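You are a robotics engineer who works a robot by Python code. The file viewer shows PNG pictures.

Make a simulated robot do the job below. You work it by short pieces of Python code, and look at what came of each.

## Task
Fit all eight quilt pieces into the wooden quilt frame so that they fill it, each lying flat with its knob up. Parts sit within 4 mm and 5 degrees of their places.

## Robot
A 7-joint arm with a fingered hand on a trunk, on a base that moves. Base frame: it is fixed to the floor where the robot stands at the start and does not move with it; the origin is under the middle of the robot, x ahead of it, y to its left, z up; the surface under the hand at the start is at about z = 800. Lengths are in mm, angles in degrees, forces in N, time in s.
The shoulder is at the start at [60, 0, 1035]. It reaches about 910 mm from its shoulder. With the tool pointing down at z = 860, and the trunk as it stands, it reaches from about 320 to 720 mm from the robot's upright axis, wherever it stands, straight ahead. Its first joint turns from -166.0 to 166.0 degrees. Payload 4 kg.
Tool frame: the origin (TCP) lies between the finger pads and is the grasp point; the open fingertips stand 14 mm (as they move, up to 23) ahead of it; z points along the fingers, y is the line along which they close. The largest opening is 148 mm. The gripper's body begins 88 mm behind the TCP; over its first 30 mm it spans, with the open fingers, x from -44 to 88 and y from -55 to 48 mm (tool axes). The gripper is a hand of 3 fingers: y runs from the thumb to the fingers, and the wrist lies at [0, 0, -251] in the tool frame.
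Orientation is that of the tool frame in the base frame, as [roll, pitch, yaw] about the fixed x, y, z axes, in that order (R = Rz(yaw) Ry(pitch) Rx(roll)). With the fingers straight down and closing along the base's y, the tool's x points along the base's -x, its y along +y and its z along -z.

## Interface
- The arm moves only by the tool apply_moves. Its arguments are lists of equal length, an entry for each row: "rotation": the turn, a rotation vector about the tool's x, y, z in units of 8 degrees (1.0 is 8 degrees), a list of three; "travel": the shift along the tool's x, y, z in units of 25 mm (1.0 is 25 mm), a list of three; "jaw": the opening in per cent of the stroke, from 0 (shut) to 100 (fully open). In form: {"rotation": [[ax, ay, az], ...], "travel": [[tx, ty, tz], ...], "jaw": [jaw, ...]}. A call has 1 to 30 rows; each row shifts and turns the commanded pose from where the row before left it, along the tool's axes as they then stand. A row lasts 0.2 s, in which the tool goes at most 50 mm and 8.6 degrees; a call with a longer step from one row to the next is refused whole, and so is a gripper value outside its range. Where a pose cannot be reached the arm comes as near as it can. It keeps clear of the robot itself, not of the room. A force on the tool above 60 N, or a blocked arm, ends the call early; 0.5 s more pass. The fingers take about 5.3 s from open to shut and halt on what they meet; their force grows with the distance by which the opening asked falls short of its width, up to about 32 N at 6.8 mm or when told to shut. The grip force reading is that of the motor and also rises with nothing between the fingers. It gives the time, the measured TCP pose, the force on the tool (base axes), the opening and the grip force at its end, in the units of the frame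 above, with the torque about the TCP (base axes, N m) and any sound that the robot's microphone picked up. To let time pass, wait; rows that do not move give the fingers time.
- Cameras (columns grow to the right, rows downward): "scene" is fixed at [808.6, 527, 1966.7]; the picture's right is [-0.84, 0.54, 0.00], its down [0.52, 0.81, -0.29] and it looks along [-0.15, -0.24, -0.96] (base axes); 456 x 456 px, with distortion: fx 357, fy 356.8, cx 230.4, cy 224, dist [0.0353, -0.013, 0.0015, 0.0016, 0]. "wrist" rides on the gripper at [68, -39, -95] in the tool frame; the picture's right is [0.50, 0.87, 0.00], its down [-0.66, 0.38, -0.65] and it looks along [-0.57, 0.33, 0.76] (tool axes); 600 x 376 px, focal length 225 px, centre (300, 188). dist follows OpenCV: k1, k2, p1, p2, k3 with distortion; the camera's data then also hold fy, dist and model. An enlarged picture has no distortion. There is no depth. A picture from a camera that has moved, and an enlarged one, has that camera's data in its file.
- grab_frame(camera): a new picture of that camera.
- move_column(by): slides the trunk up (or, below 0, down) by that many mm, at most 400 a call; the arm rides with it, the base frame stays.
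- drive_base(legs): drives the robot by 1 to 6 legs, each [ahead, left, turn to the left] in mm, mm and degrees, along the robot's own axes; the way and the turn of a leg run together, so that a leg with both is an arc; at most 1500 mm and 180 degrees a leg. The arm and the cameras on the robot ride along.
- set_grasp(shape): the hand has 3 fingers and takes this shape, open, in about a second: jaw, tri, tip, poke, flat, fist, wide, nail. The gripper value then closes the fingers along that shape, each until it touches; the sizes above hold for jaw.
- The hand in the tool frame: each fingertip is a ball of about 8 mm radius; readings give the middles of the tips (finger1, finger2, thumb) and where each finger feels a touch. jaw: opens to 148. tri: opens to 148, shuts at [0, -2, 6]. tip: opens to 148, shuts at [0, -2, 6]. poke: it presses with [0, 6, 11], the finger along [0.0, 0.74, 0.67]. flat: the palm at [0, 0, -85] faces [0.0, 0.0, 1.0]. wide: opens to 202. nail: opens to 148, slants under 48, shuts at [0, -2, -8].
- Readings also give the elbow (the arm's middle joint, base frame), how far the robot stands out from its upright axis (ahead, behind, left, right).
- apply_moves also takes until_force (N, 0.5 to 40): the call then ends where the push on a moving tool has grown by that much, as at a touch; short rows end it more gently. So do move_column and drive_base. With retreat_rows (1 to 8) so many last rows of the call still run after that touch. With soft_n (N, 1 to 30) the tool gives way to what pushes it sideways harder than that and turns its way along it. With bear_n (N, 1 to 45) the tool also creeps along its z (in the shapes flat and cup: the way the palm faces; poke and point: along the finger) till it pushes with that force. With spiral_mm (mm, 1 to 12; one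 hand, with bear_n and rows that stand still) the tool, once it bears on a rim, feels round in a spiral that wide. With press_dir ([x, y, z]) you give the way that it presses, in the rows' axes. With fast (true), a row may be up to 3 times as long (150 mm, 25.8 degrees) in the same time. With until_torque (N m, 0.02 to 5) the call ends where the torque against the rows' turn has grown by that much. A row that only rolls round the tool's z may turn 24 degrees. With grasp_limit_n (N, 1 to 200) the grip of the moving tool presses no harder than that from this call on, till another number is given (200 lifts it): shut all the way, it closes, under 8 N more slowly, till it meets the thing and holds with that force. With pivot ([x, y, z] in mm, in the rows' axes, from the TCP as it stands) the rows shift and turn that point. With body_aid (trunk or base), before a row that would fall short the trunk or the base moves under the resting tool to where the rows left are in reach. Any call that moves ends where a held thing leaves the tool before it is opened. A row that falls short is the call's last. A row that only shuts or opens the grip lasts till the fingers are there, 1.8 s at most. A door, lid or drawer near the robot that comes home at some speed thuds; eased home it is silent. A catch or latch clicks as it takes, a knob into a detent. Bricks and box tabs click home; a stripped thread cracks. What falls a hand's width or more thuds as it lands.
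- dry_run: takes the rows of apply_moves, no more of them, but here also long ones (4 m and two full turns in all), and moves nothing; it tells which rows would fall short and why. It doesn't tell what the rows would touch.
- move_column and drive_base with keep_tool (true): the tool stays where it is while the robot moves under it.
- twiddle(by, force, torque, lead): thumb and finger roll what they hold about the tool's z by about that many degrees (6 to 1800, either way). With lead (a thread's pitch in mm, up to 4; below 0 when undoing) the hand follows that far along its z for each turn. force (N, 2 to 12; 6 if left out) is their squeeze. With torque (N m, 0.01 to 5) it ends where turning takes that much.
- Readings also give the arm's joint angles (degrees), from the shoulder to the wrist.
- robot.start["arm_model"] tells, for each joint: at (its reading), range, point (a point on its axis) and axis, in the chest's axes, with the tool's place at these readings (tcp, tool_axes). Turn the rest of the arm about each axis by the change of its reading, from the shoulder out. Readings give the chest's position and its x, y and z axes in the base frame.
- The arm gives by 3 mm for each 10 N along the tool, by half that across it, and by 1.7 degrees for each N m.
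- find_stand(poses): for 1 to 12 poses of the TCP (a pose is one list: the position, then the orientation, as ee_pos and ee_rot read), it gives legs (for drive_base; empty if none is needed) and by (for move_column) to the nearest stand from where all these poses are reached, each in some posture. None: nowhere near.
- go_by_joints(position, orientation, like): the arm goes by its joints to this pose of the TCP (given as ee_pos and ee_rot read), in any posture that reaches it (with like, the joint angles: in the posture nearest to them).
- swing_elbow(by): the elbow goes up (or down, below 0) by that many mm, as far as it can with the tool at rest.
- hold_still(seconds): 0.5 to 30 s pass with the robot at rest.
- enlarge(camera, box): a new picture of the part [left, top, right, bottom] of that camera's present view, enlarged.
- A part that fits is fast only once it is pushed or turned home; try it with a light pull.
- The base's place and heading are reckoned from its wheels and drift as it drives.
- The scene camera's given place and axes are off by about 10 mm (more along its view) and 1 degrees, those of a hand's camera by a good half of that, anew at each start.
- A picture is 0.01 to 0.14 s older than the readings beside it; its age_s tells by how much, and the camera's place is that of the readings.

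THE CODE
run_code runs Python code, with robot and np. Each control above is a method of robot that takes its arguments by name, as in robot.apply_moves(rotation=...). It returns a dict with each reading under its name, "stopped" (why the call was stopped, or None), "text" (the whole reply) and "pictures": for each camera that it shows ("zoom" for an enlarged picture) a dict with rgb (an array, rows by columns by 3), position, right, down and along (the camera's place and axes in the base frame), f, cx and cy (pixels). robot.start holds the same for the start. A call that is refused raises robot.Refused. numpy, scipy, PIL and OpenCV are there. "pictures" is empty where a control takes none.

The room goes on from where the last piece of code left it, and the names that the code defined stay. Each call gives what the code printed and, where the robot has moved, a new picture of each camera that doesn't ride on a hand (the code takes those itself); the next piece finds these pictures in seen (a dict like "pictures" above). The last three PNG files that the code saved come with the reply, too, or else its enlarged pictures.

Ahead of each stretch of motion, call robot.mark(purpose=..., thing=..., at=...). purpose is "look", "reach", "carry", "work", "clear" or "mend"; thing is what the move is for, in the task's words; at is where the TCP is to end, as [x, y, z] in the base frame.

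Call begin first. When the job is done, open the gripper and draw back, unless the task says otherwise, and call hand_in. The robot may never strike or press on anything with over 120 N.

Request:
begin()

```text
The code runs in /workdir/runs/start0.
time_s: 0.0
ee_pos: [386.8, 86.9, 1081.8]
ee_rot: [-179.9, 0.0, 180.0]
wrist_force: [0.2, 0.6, -0.7]
ft_torque: [-0.04, 0.01, 0.01]
opening: 147.9
gripper_force: 0.0
shape: jaw
fingertips: [[70.5, 41.2, 5.6], [-71.7, 41.4, 6.0], [-0.3, -82.5, 6.5]]
joint angles: [-11.1, -3.7, 3.6, 107.2, 0.2, 76.5, -75.3]
elbow: [77.6, 5.2, 1373.7]
trunk travel left (down, up): [-470.0, 120.0]
robot x, y, heading: [-0.7, 2.7, 0.0]
stands out: [469.0, 285.0, 329.0, 261.0]
chest position: [-0.3, 0.5, 1034.7]
chest axes: [[1.0, 0.0, 0.0], [0.0, 1.0, -0.0001], [0.0, 0.0001, 1.0]]
at 0 s; pictures: scene
```

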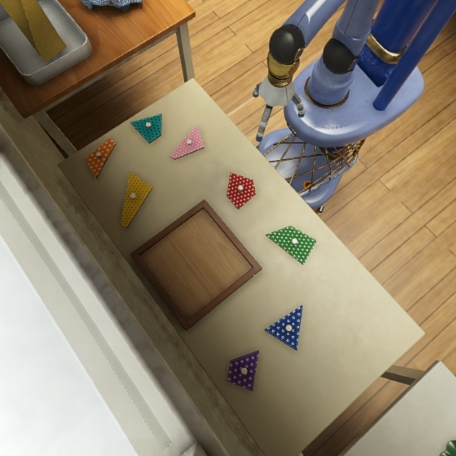

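```python
import numpy as np, cv2
from PIL import Image
print({k:(v if k not in('pictures',) else None) for k,v in robot.start.items()})
p=robot.start['pictures']['scene']
print({k:v for k,v in p.items() if k!='rgb'})
r=robot.enlarge(camera='scene',box=[60,90,340,410])
z=r['pictures']['zoom']; print({k:v for k,v in z.items() if k!='rgb'}, z['rgb'].shape); print(r['text'])
Image.fromarray(z['rgb']).save('z0.png')
r=robot.grab_frame(camera='wrist')
w=r['pictures']['wrist']; print({k:v for k,v in w.items() if k!='rgb'})
Image.fromarray(w['rgb']).save('w0.png')
```

```text
{'stopped': None, 'text': 'time_s: 0.0\nee_pos: [386.8, 86.9, 1081.8]\nee_rot: [-179.9, 0.0, 180.0]\nwrist_force: [0.2, 0.6, -0.7]\nft_torque: [-0.04, 0.01, 0.01]\nopening: 147.9\ngripper_force: 0.0\nshape: jaw\nfingertips: [[70.5, 41.2, 5.6], [-71.7, 41.4, 6.0], [-0.3, -82.5, 6.5]]\njoint angles: [-11.1, -3.7, 3.6, 107.2, 0.2, 76.5, -75.3]\nelbow: [77.6, 5.2, 1373.7]\ntrunk travel left (down, up): [-470.0, 120.0]\nrobot x, y, heading: [-0.7, 2.7, 0.0]\nstands out: [469.0, 285.0, 329.0, 261.0]\nchest position: [-0.3, 0.5, 1034.7]\nchest axes: [[1.0, 0.0, 0.0], [0.0, 1.0, -0.0001], [0.0, 0.0001, 1.0]]', 'time_s': 0.0, 'ee_pos': [386.8, 86.9, 1081.8], 'ee_rot': [-179.9, 0.0, 180.0], 'wrist_force': [0.2, 0.6, -0.7], 'ft_torque': [-0.04, 0.01, 0.01], 'opening': 147.9, 'gripper_force': 0.0, 'shape': 'jaw', 'fingertips': [[70.5, 41.2, 5.6], [-71.7, 41.4, 6.0], [-0.3, -82.5, 6.5]], 'joint angles': [-11.1, -3.7, 3.6, 107.2, 0.2, 76.5, -75.3], 'elbow': [77.6, 5.2, 1373.7], 'trunk travel left (down, up)': [-470.0, 120.0], 'robot x, y, heading': [-0.7, 2.7, 0.0], 'stands out': [469.0, 285.0, 329.0, 261.0], 'chest position': [-0.3, 0.5, 1034.7], 'chest axes': [[1.0, 0.0, 0.0], [0.0, 1.0, -0.0001], [0.0, 0.0001, 1.0]],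 'pictures': None, 'arm_model': {'at': [-11.12, -3.73, 3.57, 107.18, 0.21, 76.5, -75.32], 'range': [[-164.0, 164.0], [-84.0, 118.0], [-147.0, 147.0], [2.0, 147.0], [-164.0, 164.0], [-115.0, 115.0], [-172.0, 172.0]], 'point': [[60.0, -0.1, -161.7], [60.0, -0.1, 0.2], [53.5, -1.4, 101.0], [73.7, 4.9, 338.5], [179.3, 32.6, 349.9], [386.2, 86.7, 298.7], [386.3, 86.6, 228.7]], 'axis': [[0.0, 0.0001, -1.0], [-0.1929, 0.9812, 0.0001], [-0.0638, -0.0126, 0.9979], [-0.2535, 0.9673, -0.004], [0.941, 0.2457, -0.2327], [-0.2527, 0.9675, -0.0004], [0.0008, -0.0002, -1.0]], 'slides': [False, False, False, False, False, False, False], 'tcp': [386.4, 86.6, 48.0], 'tool_axes': [[-1.0, 0.0008, -0.0008], [0.0008, 1.0, -0.0002], [0.0008, -0.0002, -1.0]]}}
{'position': array([ 808.6,  527. , 1966.7]), 'right': array([-0.8407,  0.5415,  0.    ]), 'down': array([ 0.519 ,  0.8058, -0.2852]), 'along': array([-0.1545, -0.2398, -0.9585]), 'f': 357.0, 'cx': 230.4, 'cy': 224.0, 'fy': 356.8, 'dist': array([ 0.0353, -0.013 ,  0.0015,  0.0016,  0.    ]), 'model': 'radial', 'age_s': 0.09}
{'position': array([ 808.6,  527. , 1966.7]), 'right': array([-0.8407,  0.5415,  0.    ]), 'down': array([ 0.519 ,  0.8058, -0.2852]), 'along': array([-0.1545, -0.2398, -0.9585]), 'f': 512.3, 'cx': 271.3, 'cy': 191.7, 'age_s': 0.09} (456, 456, 3)
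1.44 times; it has an f, cx and cy of its own
{'position': array([ 318. ,   48.3, 1177.4]), 'right': array([-4.989e-01,  8.667e-01,  2.000e-04]), 'down': array([0.6553, 0.3771, 0.6546]), 'along': array([ 0.5672,  0.3267, -0.756 ]), 'f': 225.2, 'cx': 300.0, 'cy': 188.0, 'age_s': 0.094}
at 0 s; pictures: z0.png, w0.png
```

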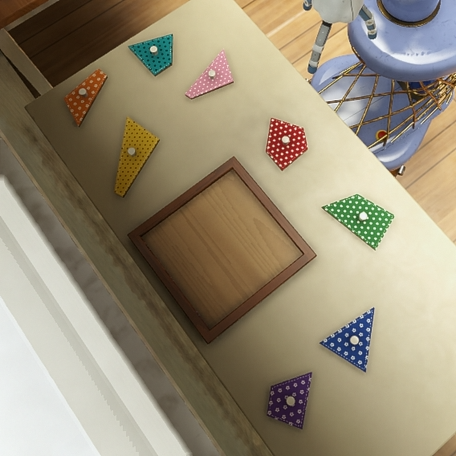

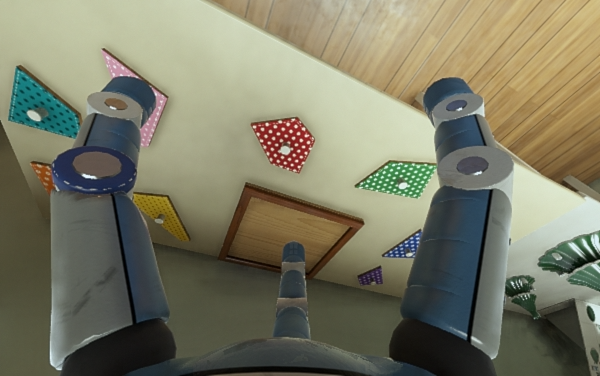

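```python
cent={'orange':(101,158),'teal':(148,127),'pink':(188,143),'yellow':(136,199),'red':(241,190),'green':(292,243),'blue':(286,328),'purple':(243,370)}
Z={}
for k,(u,v) in cent.items():
    Z[k]=robot.enlarge(camera='scene',box=[u-38,v-38,u+38,v+38])['pictures']['zoom']
fc={'fA':(204,210),'fB':(252,268),'fC':(188,318),'fD':(141,256)}
for k,(u,v) in fc.items():
    Z[k]=robot.enlarge(camera='scene',box=[u-38,v-38,u+38,v+38])['pictures']['zoom']
ks=list(Z)
for i in range(3):
    a=[Z[k]['rgb'] for k in ks[4*i:4*i+4]]
    Image.fromarray(np.vstack([np.hstack(a[:2]),np.hstack(a[2:])])).save(f'm{i}.png')
for k in ks: print(k,Z[k]['f'],Z[k]['cx'],Z[k]['cy'])
```

```text
orange 2148.5 1003.8 624.5
teal 2148.5 722.8 810.5
pink 2143.9 482.2 713.9
yellow 2141.6 793.0 377.9
red 2141.6 164.6 432.1
green 2143.9 -140.8 114.1
blue 2150.8 -104.8 -394.9
purple 2153.2 152.8 -645.4
fA 2139.3 386.1 311.9
fB 2143.9 98.4 -35.7
fC 2146.3 482.2 -334.6
fD 2143.9 763.6 36.5
at 0 s; pictures: m0.png, m1.png, m2.png
```

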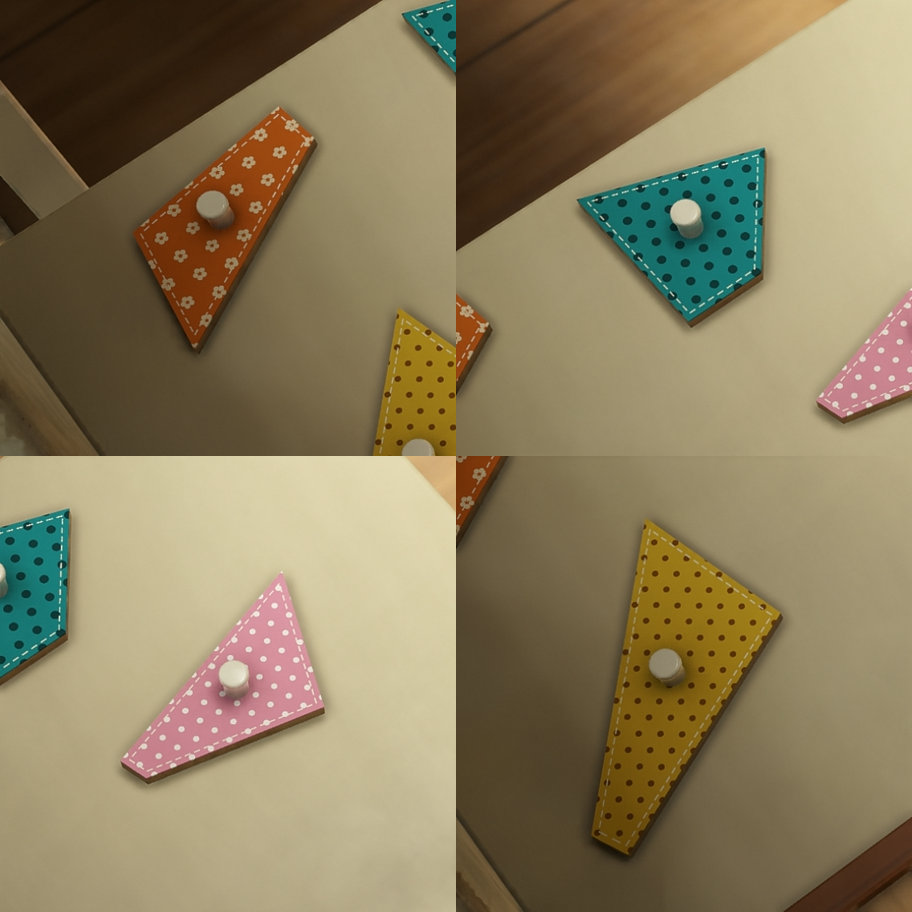

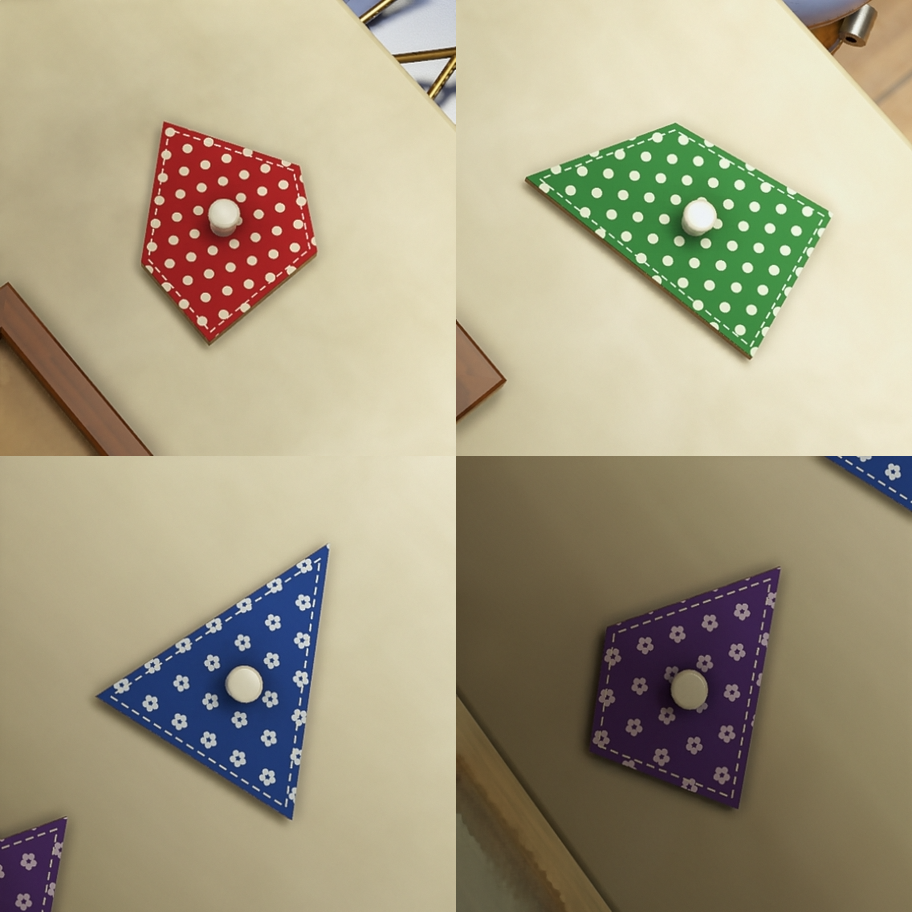

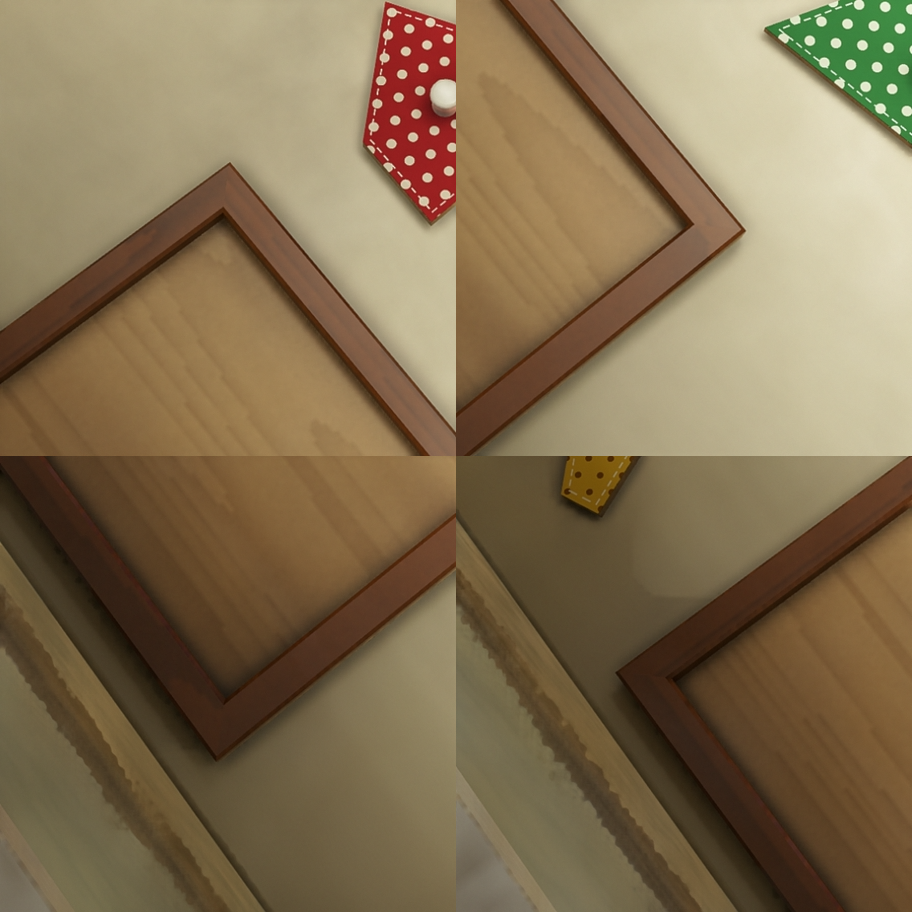

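```python
def ray(c,uv):
    uv=np.atleast_2d(np.array(uv,float))
    x=(uv[:,0]-c['cx'])/c['f']; y=(uv[:,1]-c['cy'])/c.get('fy',c['f'])
    return x[:,None]*c['right']+y[:,None]*c['down']+c['along']
def bp(c,uv,z):
    d=ray(c,uv); t=(z-c['position'][2])/d[:,2]
    return c['position']+t[:,None]*d
def proj(c,P):
    P=np.atleast_2d(P)-c['position']; zz=P@c['along']
    return np.c_[c['cx']+c['f']*(P@c['right'])/zz, c['cy']+c.get('fy',c['f'])*(P@c['down'])/zz]
px={'orange':[(279,106),(317,140),(196,349),(134,233)],
'teal':[(577-456,200),(765-456,148),(762-456,273),(690-456,321)],
'pink':[(282,571-456),(324,707-456),(146,778-456),(121,761-456)],
'yellow':[(646-456,519-456),(782-456,614-456),(628-456,853-456),(591-456,835-456)],
'red':[(164,122),(301,166),(317,251),(209,343),(141,262)],
'green':[(525-456,178),(676-456,123),(832-456,213),(752-456,356)],
'blue':[(329,544-456),(293,820-456),(96,696-456)],
'purple':[(780-456,566-456),(738-456,809-456),(591-456,749-456),(607-456,627-456)]}
kpx={'orange':(212,206),'teal':(685-456,212),'pink':(233,675-456),'yellow':(665-456,664-456),'red':(224,214),'green':(701-456,215),'blue':(244,684-456),'purple':(689-456,690-456)}
def desc(P):
    n=len(P); s=''
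    for i in range(n):
        a=P[i-1]-P[i]; b=P[(i+1)%n]-P[i]
        ang=np.degrees(np.arccos(a@b/np.linalg.norm(a)/np.linalg.norm(b)))
        s+=f' v{i}<{ang:.1f}> -{np.linalg.norm(b):.1f}-'
    return s
def area(P): return 0.5*np.sum(P[:,0]*np.roll(P[:,1],-1)-P[:,1]*np.roll(P[:,0],-1))
tot=0
for k in px:
    P=bp(Z[k],px[k],808)[:,:2]; tot+=area(P)
    print(k,round(area(P)),desc(P), bp(Z[k],kpx[k],828).round(1))
fin={'fA':(224,208),'fB':(693-456,224),'fC':(225,702-456),'fD':(667-456,678-456)}
fout={'fA':(230,163),'fB':(745-456,230),'fC':(216,760-456),'fD':(616-456,673-456)}
F=np.array([bp(Z[k],fin[k],814)[0,:2] for k in fin]); print(F,desc(F),area(F),tot)
Fo=np.array([bp(Z[k],fout[k],814)[0,:2] for k in fin]); print(Fo,desc(Fo))
```

```text
orange -7221  v0<90.1> -34.1- v1<109.4> -148.7- v2<54.1> -87.3- v3<106.4> -115.4- [[ 877. -225.  828.]]
teal -7965  v0<66.0> -119.3- v1<74.0> -87.3- v2<126.2> -52.9- v3<93.9> -111.9- [[ 671.5 -235.6  828. ]]
pink -7077  v0<52.3> -97.3- v1<97.6> -115.3- v2<119.8> -19.1- v3<90.3> -159.1- [[583.3 -96.5 828. ]]
yellow -10627  v0<58.8> -103.5- v1<97.5> -164.3- v2<92.3> -24.2- v3<111.4> -195.2- [[849.5 -22.2 828. ]]
red -9128  v0<79.3> -85.1- v1<118.1> -54.0- v2<123.0> -84.4- v3<86.4> -63.0- v4<133.2> -89.2- [[526.  151.1 828. ]]
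green -10919  v0<60.1> -91.7- v1<127.8> -99.1- v2<90.3> -94.1- v3<81.8> -157.3- [[479.  404.6 828. ]]
blue -7561  v0<47.6> -139.8- v1<69.3> -115.7- v2<63.1> -146.5- [[654.9 616.  828. ]]
purple -6813  v0<60.1> -115.6- v1<81.0> -77.6- v2<102.7> -57.4- v3<116.2> -92.6- [[836.3 643.  828. ]]
[[667.04639534 136.56364861]
 [639.14927466 402.58547555]
 [905.03246079 430.48821256]
 [934.16719217 163.95587973]]  v0<90.1> -267.5- v1<90.0> -267.3- v2<90.2> -268.1- v3<89.6> -268.5- -71751.76568603679 -67312.1166394282
[[649.83944873 115.11810037]
 [617.31969001 420.5343162 ]
 [923.70974055 452.74987883]
 [956.2952174  146.39257257]]  v0<90.3> -307.1- v1<89.9> -308.1- v2<90.1> -308.1- v3<89.8> -308.0-
at 0 s; pictures: none, as the robot has not moved
```

```python
zr=robot.enlarge(camera='scene',box=[220,0,456,236])['pictures']['zoom']
Image.fromarray(zr['rgb']).resize((912,912),Image.LANCZOS).save('a.png')
za=robot.enlarge(camera='scene',box=[0,0,456,456])['pictures']['zoom']
Image.fromarray(za['rgb']).resize((912,912),Image.LANCZOS).save('b.png')
def ortho(c,z,x0,x1,y0,y1,s):
    # image: up = +x, left = +y
    xs=np.arange(x1,x0,-s); ys=np.arange(y1,y0,-s)
    X,Y=np.meshgrid(xs,ys,indexing='ij')
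    uv=proj(c,np.c_[X.ravel(),Y.ravel(),np.full(X.size,z)]).astype(np.float32)
    return cv2.remap(c['rgb'],uv[:,0].reshape(X.shape),uv[:,1].reshape(X.shape),cv2.INTER_CUBIC)
o=ortho(za,800,-200,1300,-600,1100,2).copy()
for x in range(-200,1300,100):
    cv2.line(o,(0,(1300-x)//2),(850,(1300-x)//2),(0,0,0),1); cv2.putText(o,str(x),(0,(1300-x)//2),0,0.4,(255,0,0))
for y in range(-600,1100,100):
    cv2.line(o,((1100-y)//2,0),((1100-y)//2,750),(0,0,0),1); cv2.putText(o,str(y),((1100-y)//2,12),0,0.4,(255,0,0))
Image.fromarray(o).save('c.png')
```

```text
at 0 s; pictures: a.png, b.png, c.png
```

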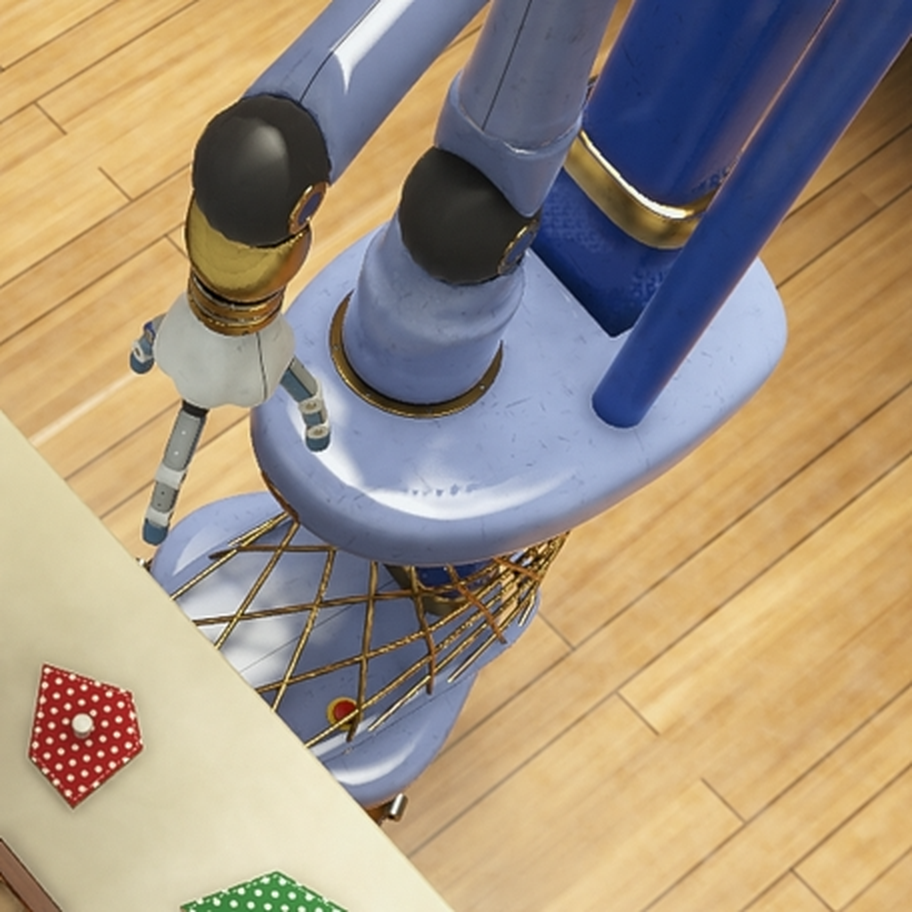

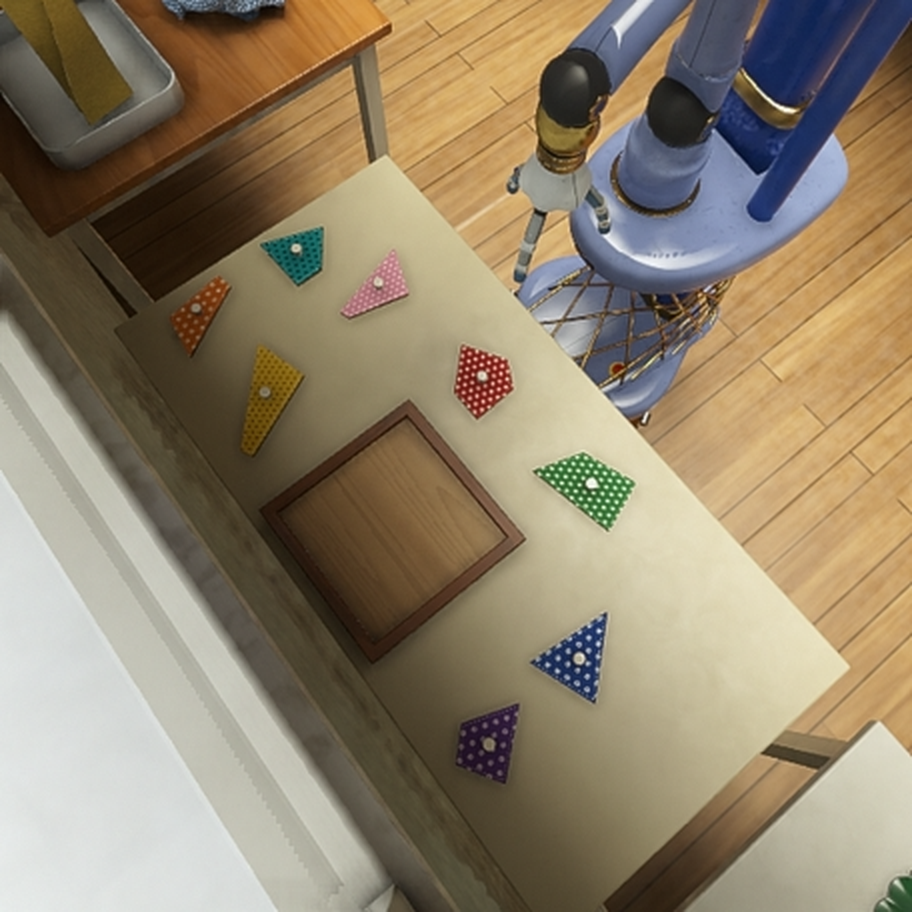

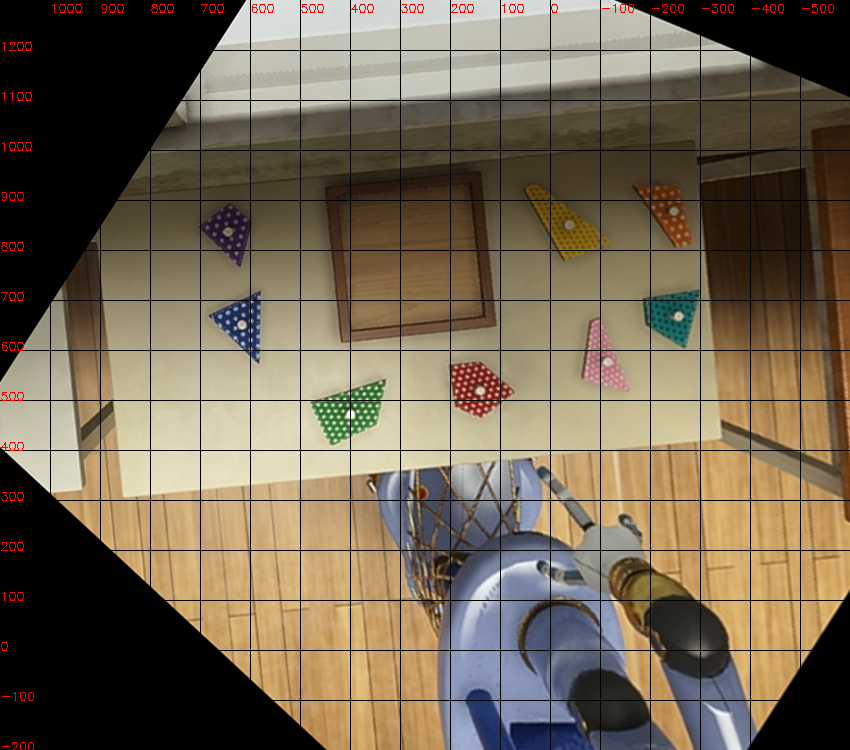

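```python
for P in [[786,283],[840,283],[860,283],[880,283],[900,283],[930,283],[877,-225],[836,643]]:
    try:
        r=robot.find_stand(poses=[[P[0],P[1],825,180,0,180]]); print(P,r['text'])
    except Exception as e: print(P,e)
r=robot.find_stand(poses=[[880,200,825,180,0,180],[860,380,825,180,0,180],[526,151,825,180,0,180],[479,404,825,180,0,180]]); print(r)
```

```text
[786, 283] legs: [[225.0, 150.0, 0.0]]
by: 100.0
[840, 283] legs: [[300.0, 75.0, 0.0]]
by: 100.0
[860, 283] legs: [[300.0, 150.0, 0.0]]
by: 100.0
[880, 283] legs: [[300.0, 225.0, 0.0]]
by: 100.0
[900, 283] legs: [[375.0, 75.0, 0.0]]
by: 100.0
[930, 283] legs: [[375.0, 150.0, 0.0]]
by: 100.0
[877, -225] legs: [[375.0, 0.0, 0.0]]
by: 100.0
[836, 643] legs: [[375.0, 300.0, 0.0]]
by: 100.0
{'stopped': None, 'text': 'legs: [[375.0, 75.0, 0.0], [0.0, 0.0, 15.0]]\nby: -200.0', 'legs': [[375.0, 75.0, 0.0], [0.0, 0.0, 15.0]], 'by': -200.0, 'pictures': {}}
at 0 s; pictures: scene
```

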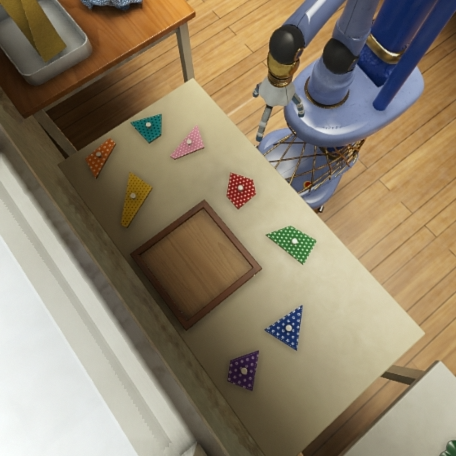

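```python
z1=robot.enlarge(camera='scene',box=[250,105,370,225])['pictures']['zoom']
Image.fromarray(z1['rgb']).resize((912,912),Image.LANCZOS).save('a.png')
z2=robot.enlarge(camera='scene',box=[320,20,450,150])['pictures']['zoom']
Image.fromarray(z2['rgb']).resize((912,912),Image.LANCZOS).save('b.png')
o=ortho(zr,860,-400,450,-450,450,1).copy()
for x in range(-400,450,50):
    cv2.line(o,(0,(450-x)),(900,(450-x)),(0,0,0),1); cv2.putText(o,str(x),(0,(450-x)),0,0.4,(255,0,0))
for y in range(-450,450,50):
    cv2.line(o,((450-y),0),((450-y),850),(0,0,0),1); cv2.putText(o,str(y),((450-y),12),0,0.4,(255,0,0))
Image.fromarray(o).save('c.png')
```

```text
at 0 s; pictures: a.png, b.png, c.png
```

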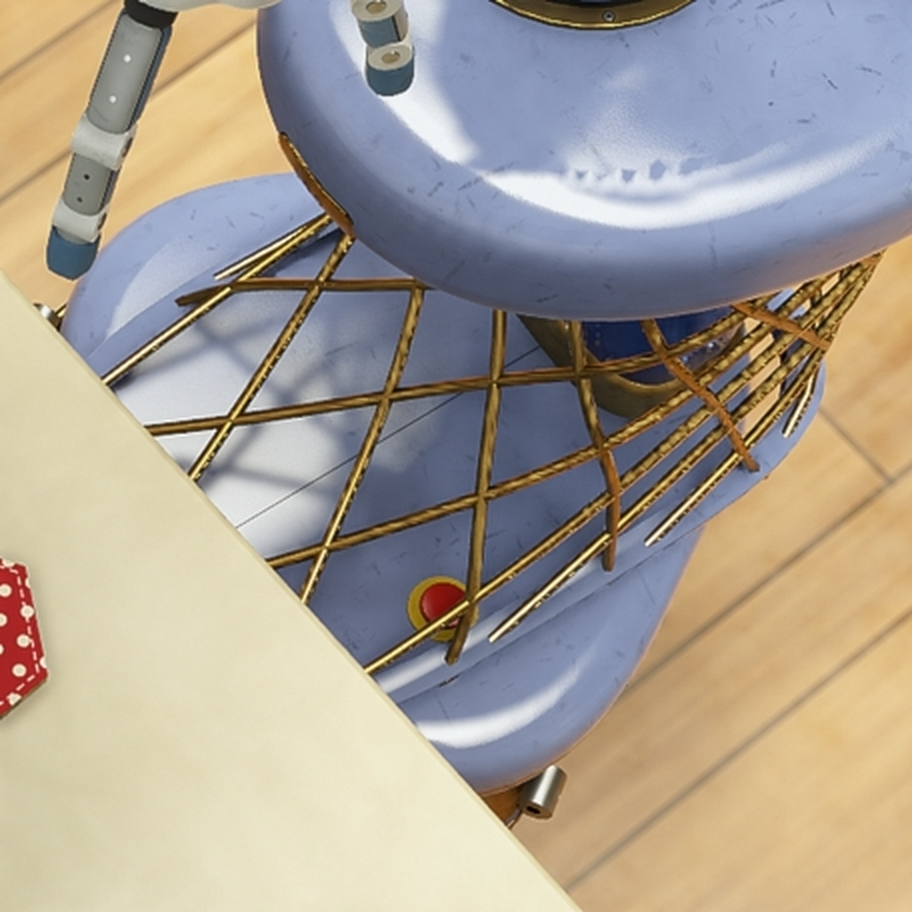

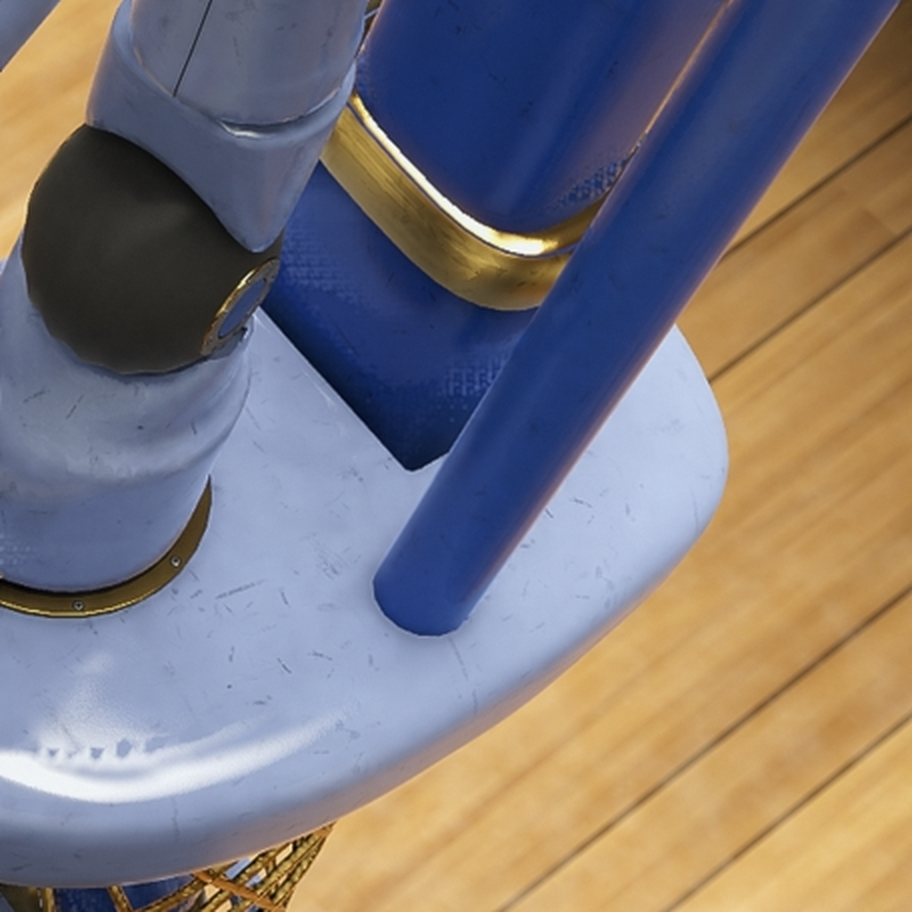

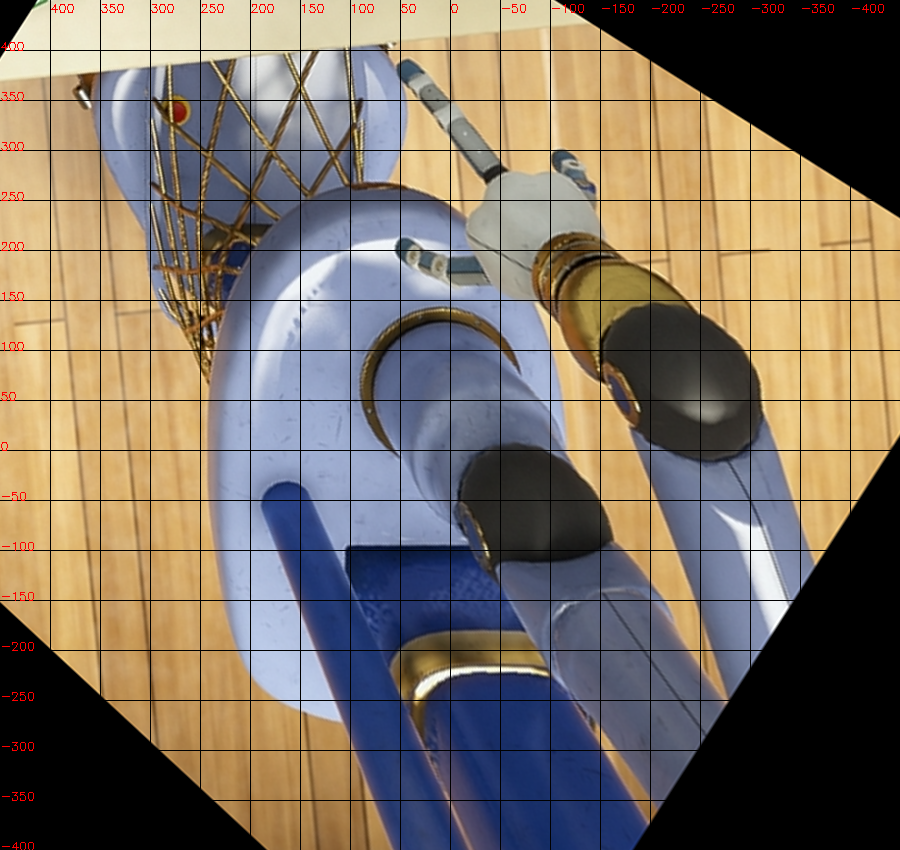

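```python
from scipy.ndimage import map_coordinates, gaussian_filter1d, median_filter
from scipy.optimize import least_squares
from scipy.spatial.transform import Rotation as Rot
def samp(img,P):
    return np.stack([map_coordinates(img[...,c].astype(float),[P[...,1],P[...,0]],order=1,mode='nearest') for c in range(3)],-1)
def ransac_line(t,o,tol):
    best=None; n=len(t); rng=np.random.default_rng(0)
    for _ in range(150):
        i,j=rng.choice(n,2,replace=False)
        if abs(t[i]-t[j])<0.25*(t.max()-t.min()): continue
        m=(o[j]-o[i])/(t[j]-t[i]); r=np.abs(o-o[i]-m*(t-t[i]))
        s=np.sum(np.maximum(0,1-(r/tol)**2))
        if best is None or s>best[0]: best=(s,r<tol)
    if best is None: return None,None
    inl=best[1]
    for _ in range(2):
        c=np.polyfit(t[inl],o[inl],1); inl=np.abs(o-np.polyval(c,t))<tol
    return c,inl
def fit_edge(img,a,b,inside,W=5,iters=2,din=3.0,dout=2.0,tol=0.6):
    a=np.array(a,float); b=np.array(b,float)
    for it in range(iters):
        L=np.linalg.norm(b-a); e=(b-a)/L; n=np.array([e[1],-e[0]])
        if (inside-a)@n>0: n=-n
        t=np.arange(3,L-3,1.0); s=np.arange(-W,W+.01,0.25)
        P=a+t[:,None,None]*e+s[None,:,None]*n
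        I=samp(img,P)
        k=min(41,len(t)//2*2-1)
        cin=median_filter(I[:,np.argmin(abs(s+din))],size=(k,1),mode='reflect'); cout=median_filter(I[:,np.argmin(abs(s-dout))],size=(k,1),mode='reflect')
        d=cout-cin; q=((I-cin[:,None])*d[:,None]).sum(-1)/((d*d).sum(-1)[:,None]+1e-6)
        T=[];O=[]; i0=np.argmin(abs(s+din))
        for i in range(len(t)):
            if np.linalg.norm(I[i,i0]-cin[i])>25: continue
            j=np.nonzero(q[i,i0:]>0.5)[0]
            if len(j)==0 or j[0]==0: continue
            j=j[0]+i0; T.append(t[i]); O.append(s[j-1]+0.25*(0.5-q[i,j-1])/(q[i,j]-q[i,j-1]))
        T=np.array(T);O=np.array(O)
        c,inl=ransac_line(T,O,tol)
        pts=a+T[inl,None]*e+O[inl,None]*n
        a,b=a+n*np.polyval(c,0),b+n*np.polyval(c,L)
    return a,b,pts
def inter(l1,l2):
    a,b=l1[:2];c,d=l2[:2]
    t=np.linalg.solve(np.c_[b-a,c-d],c-a); return a+t[0]*(b-a)
def fit_poly(img,V,**kw):
    V=np.array(V,float); n=len(V)
    Ls=[fit_edge(img,V[i],V[(i+1)%n],V.mean(0),**kw) for i in range(n)]
    return np.array([inter(Ls[i-1],Ls[i]) for i in range(n)]),Ls
def draw(img,polys,s=2,col=(255,0,255)):
    o=cv2.resize(img,None,fx=s,fy=s,interpolation=cv2.INTER_CUBIC)
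    for V in polys:
        V=np.clip(V,-1e4,1e4)
        cv2.polylines(o,[np.round(((V+0.5)*s-0.5)*16).astype(np.int32)],True,col,1,cv2.LINE_AA,4)
    return o
pxf={};ims=[]
for k in px:
    pxf[k],Ls=fit_poly(Z[k]['rgb'],np.array(px[k])-0.5)
    P=bp(Z[k],pxf[k]+0.5,808)[:,:2]
    print(k,desc(P),[len(l[2]) for l in Ls])
    ims.append(draw(Z[k]['rgb'],[pxf[k]])[110:810,110:810])
for i in range(2):
    a=ims[4*i:4*i+4]; Image.fromarray(np.vstack([np.hstack(a[:2]),np.hstack(a[2:])])).save(f'm{i}.png')
W0={}
for k,b in {'red':[233,113,333,176],'green':[345,147,445,210],'teal':[0,60,128,140],'frame':[205,175,375,282],'yellow':[115,183,215,246],'bp':[340,225,440,288]}.items():
    W0[k]=robot.enlarge(camera='wrist',box=b)['pictures']['zoom']; print(k,W0[k]['rgb'].shape,W0[k]['f'],W0[k]['cx'],W0[k]['cy'],W0[k]['position'])
a=[cv2.resize(W0[k]['rgb'],(600,376)) for k in W0]
Image.fromarray(np.vstack([np.hstack(a[:2]),np.hstack(a[2:4]),np.hstack(a[4:])])).save('m2.png')
```

```text
orange  v0<90.8> -31.6- v1<109.7> -150.0- v2<53.3> -87.6- v3<106.1> -115.7- [22, 177, 103, 141]
teal  v0<66.4> -119.5- v1<73.7> -87.3- v2<126.8> -53.7- v3<93.0> -112.0- [159, 97, 49, 124]
pink  v0<52.5> -97.4- v1<97.7> -115.4- v2<120.2> -19.8- v3<89.7> -159.6- [120, 152, 25, 225]
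yellow  v0<58.5> -103.1- v1<98.2> -165.6- v2<90.3> -24.5- v3<113.0> -196.4- [132, 184, 32, 267]
red  v0<78.7> -84.6- v1<119.6> -54.6- v2<121.3> -83.5- v3<87.4> -62.9- v4<133.0> -89.2- [103, 53, 109, 53, 107]
green  v0<60.5> -90.8- v1<127.9> -100.3- v2<90.1> -94.7- v3<81.5> -157.9- [117, 140, 73, 221]
blue  v0<47.0> -141.1- v1<69.5> -115.4- v2<63.5> -147.7- [213, 227, 74]
purple  v0<60.1> -115.8- v1<81.9> -78.3- v2<101.2> -58.5- v3<116.8> -93.1- [180, 120, 79, 149]
red (376, 600, 3) 1344.0 401.5 447.6 [ 318.    48.3 1177.4]
green (376, 600, 3) 1344.0 -267.0 244.7 [ 318.    48.3 1177.4]
teal (376, 600, 3) 1055.6 1406.2 600.5 [ 318.    48.3 1177.4]
frame (376, 600, 3) 791.3 335.1 45.7 [ 318.    48.3 1177.4]
yellow (376, 600, 3) 1344.0 1105.7 29.8 [ 318.    48.3 1177.4]
bp (376, 600, 3) 1344.0 -237.1 -220.8 [ 318.    48.3 1177.4]
at 0 s; pictures: m0.png, m1.png, m2.png
```

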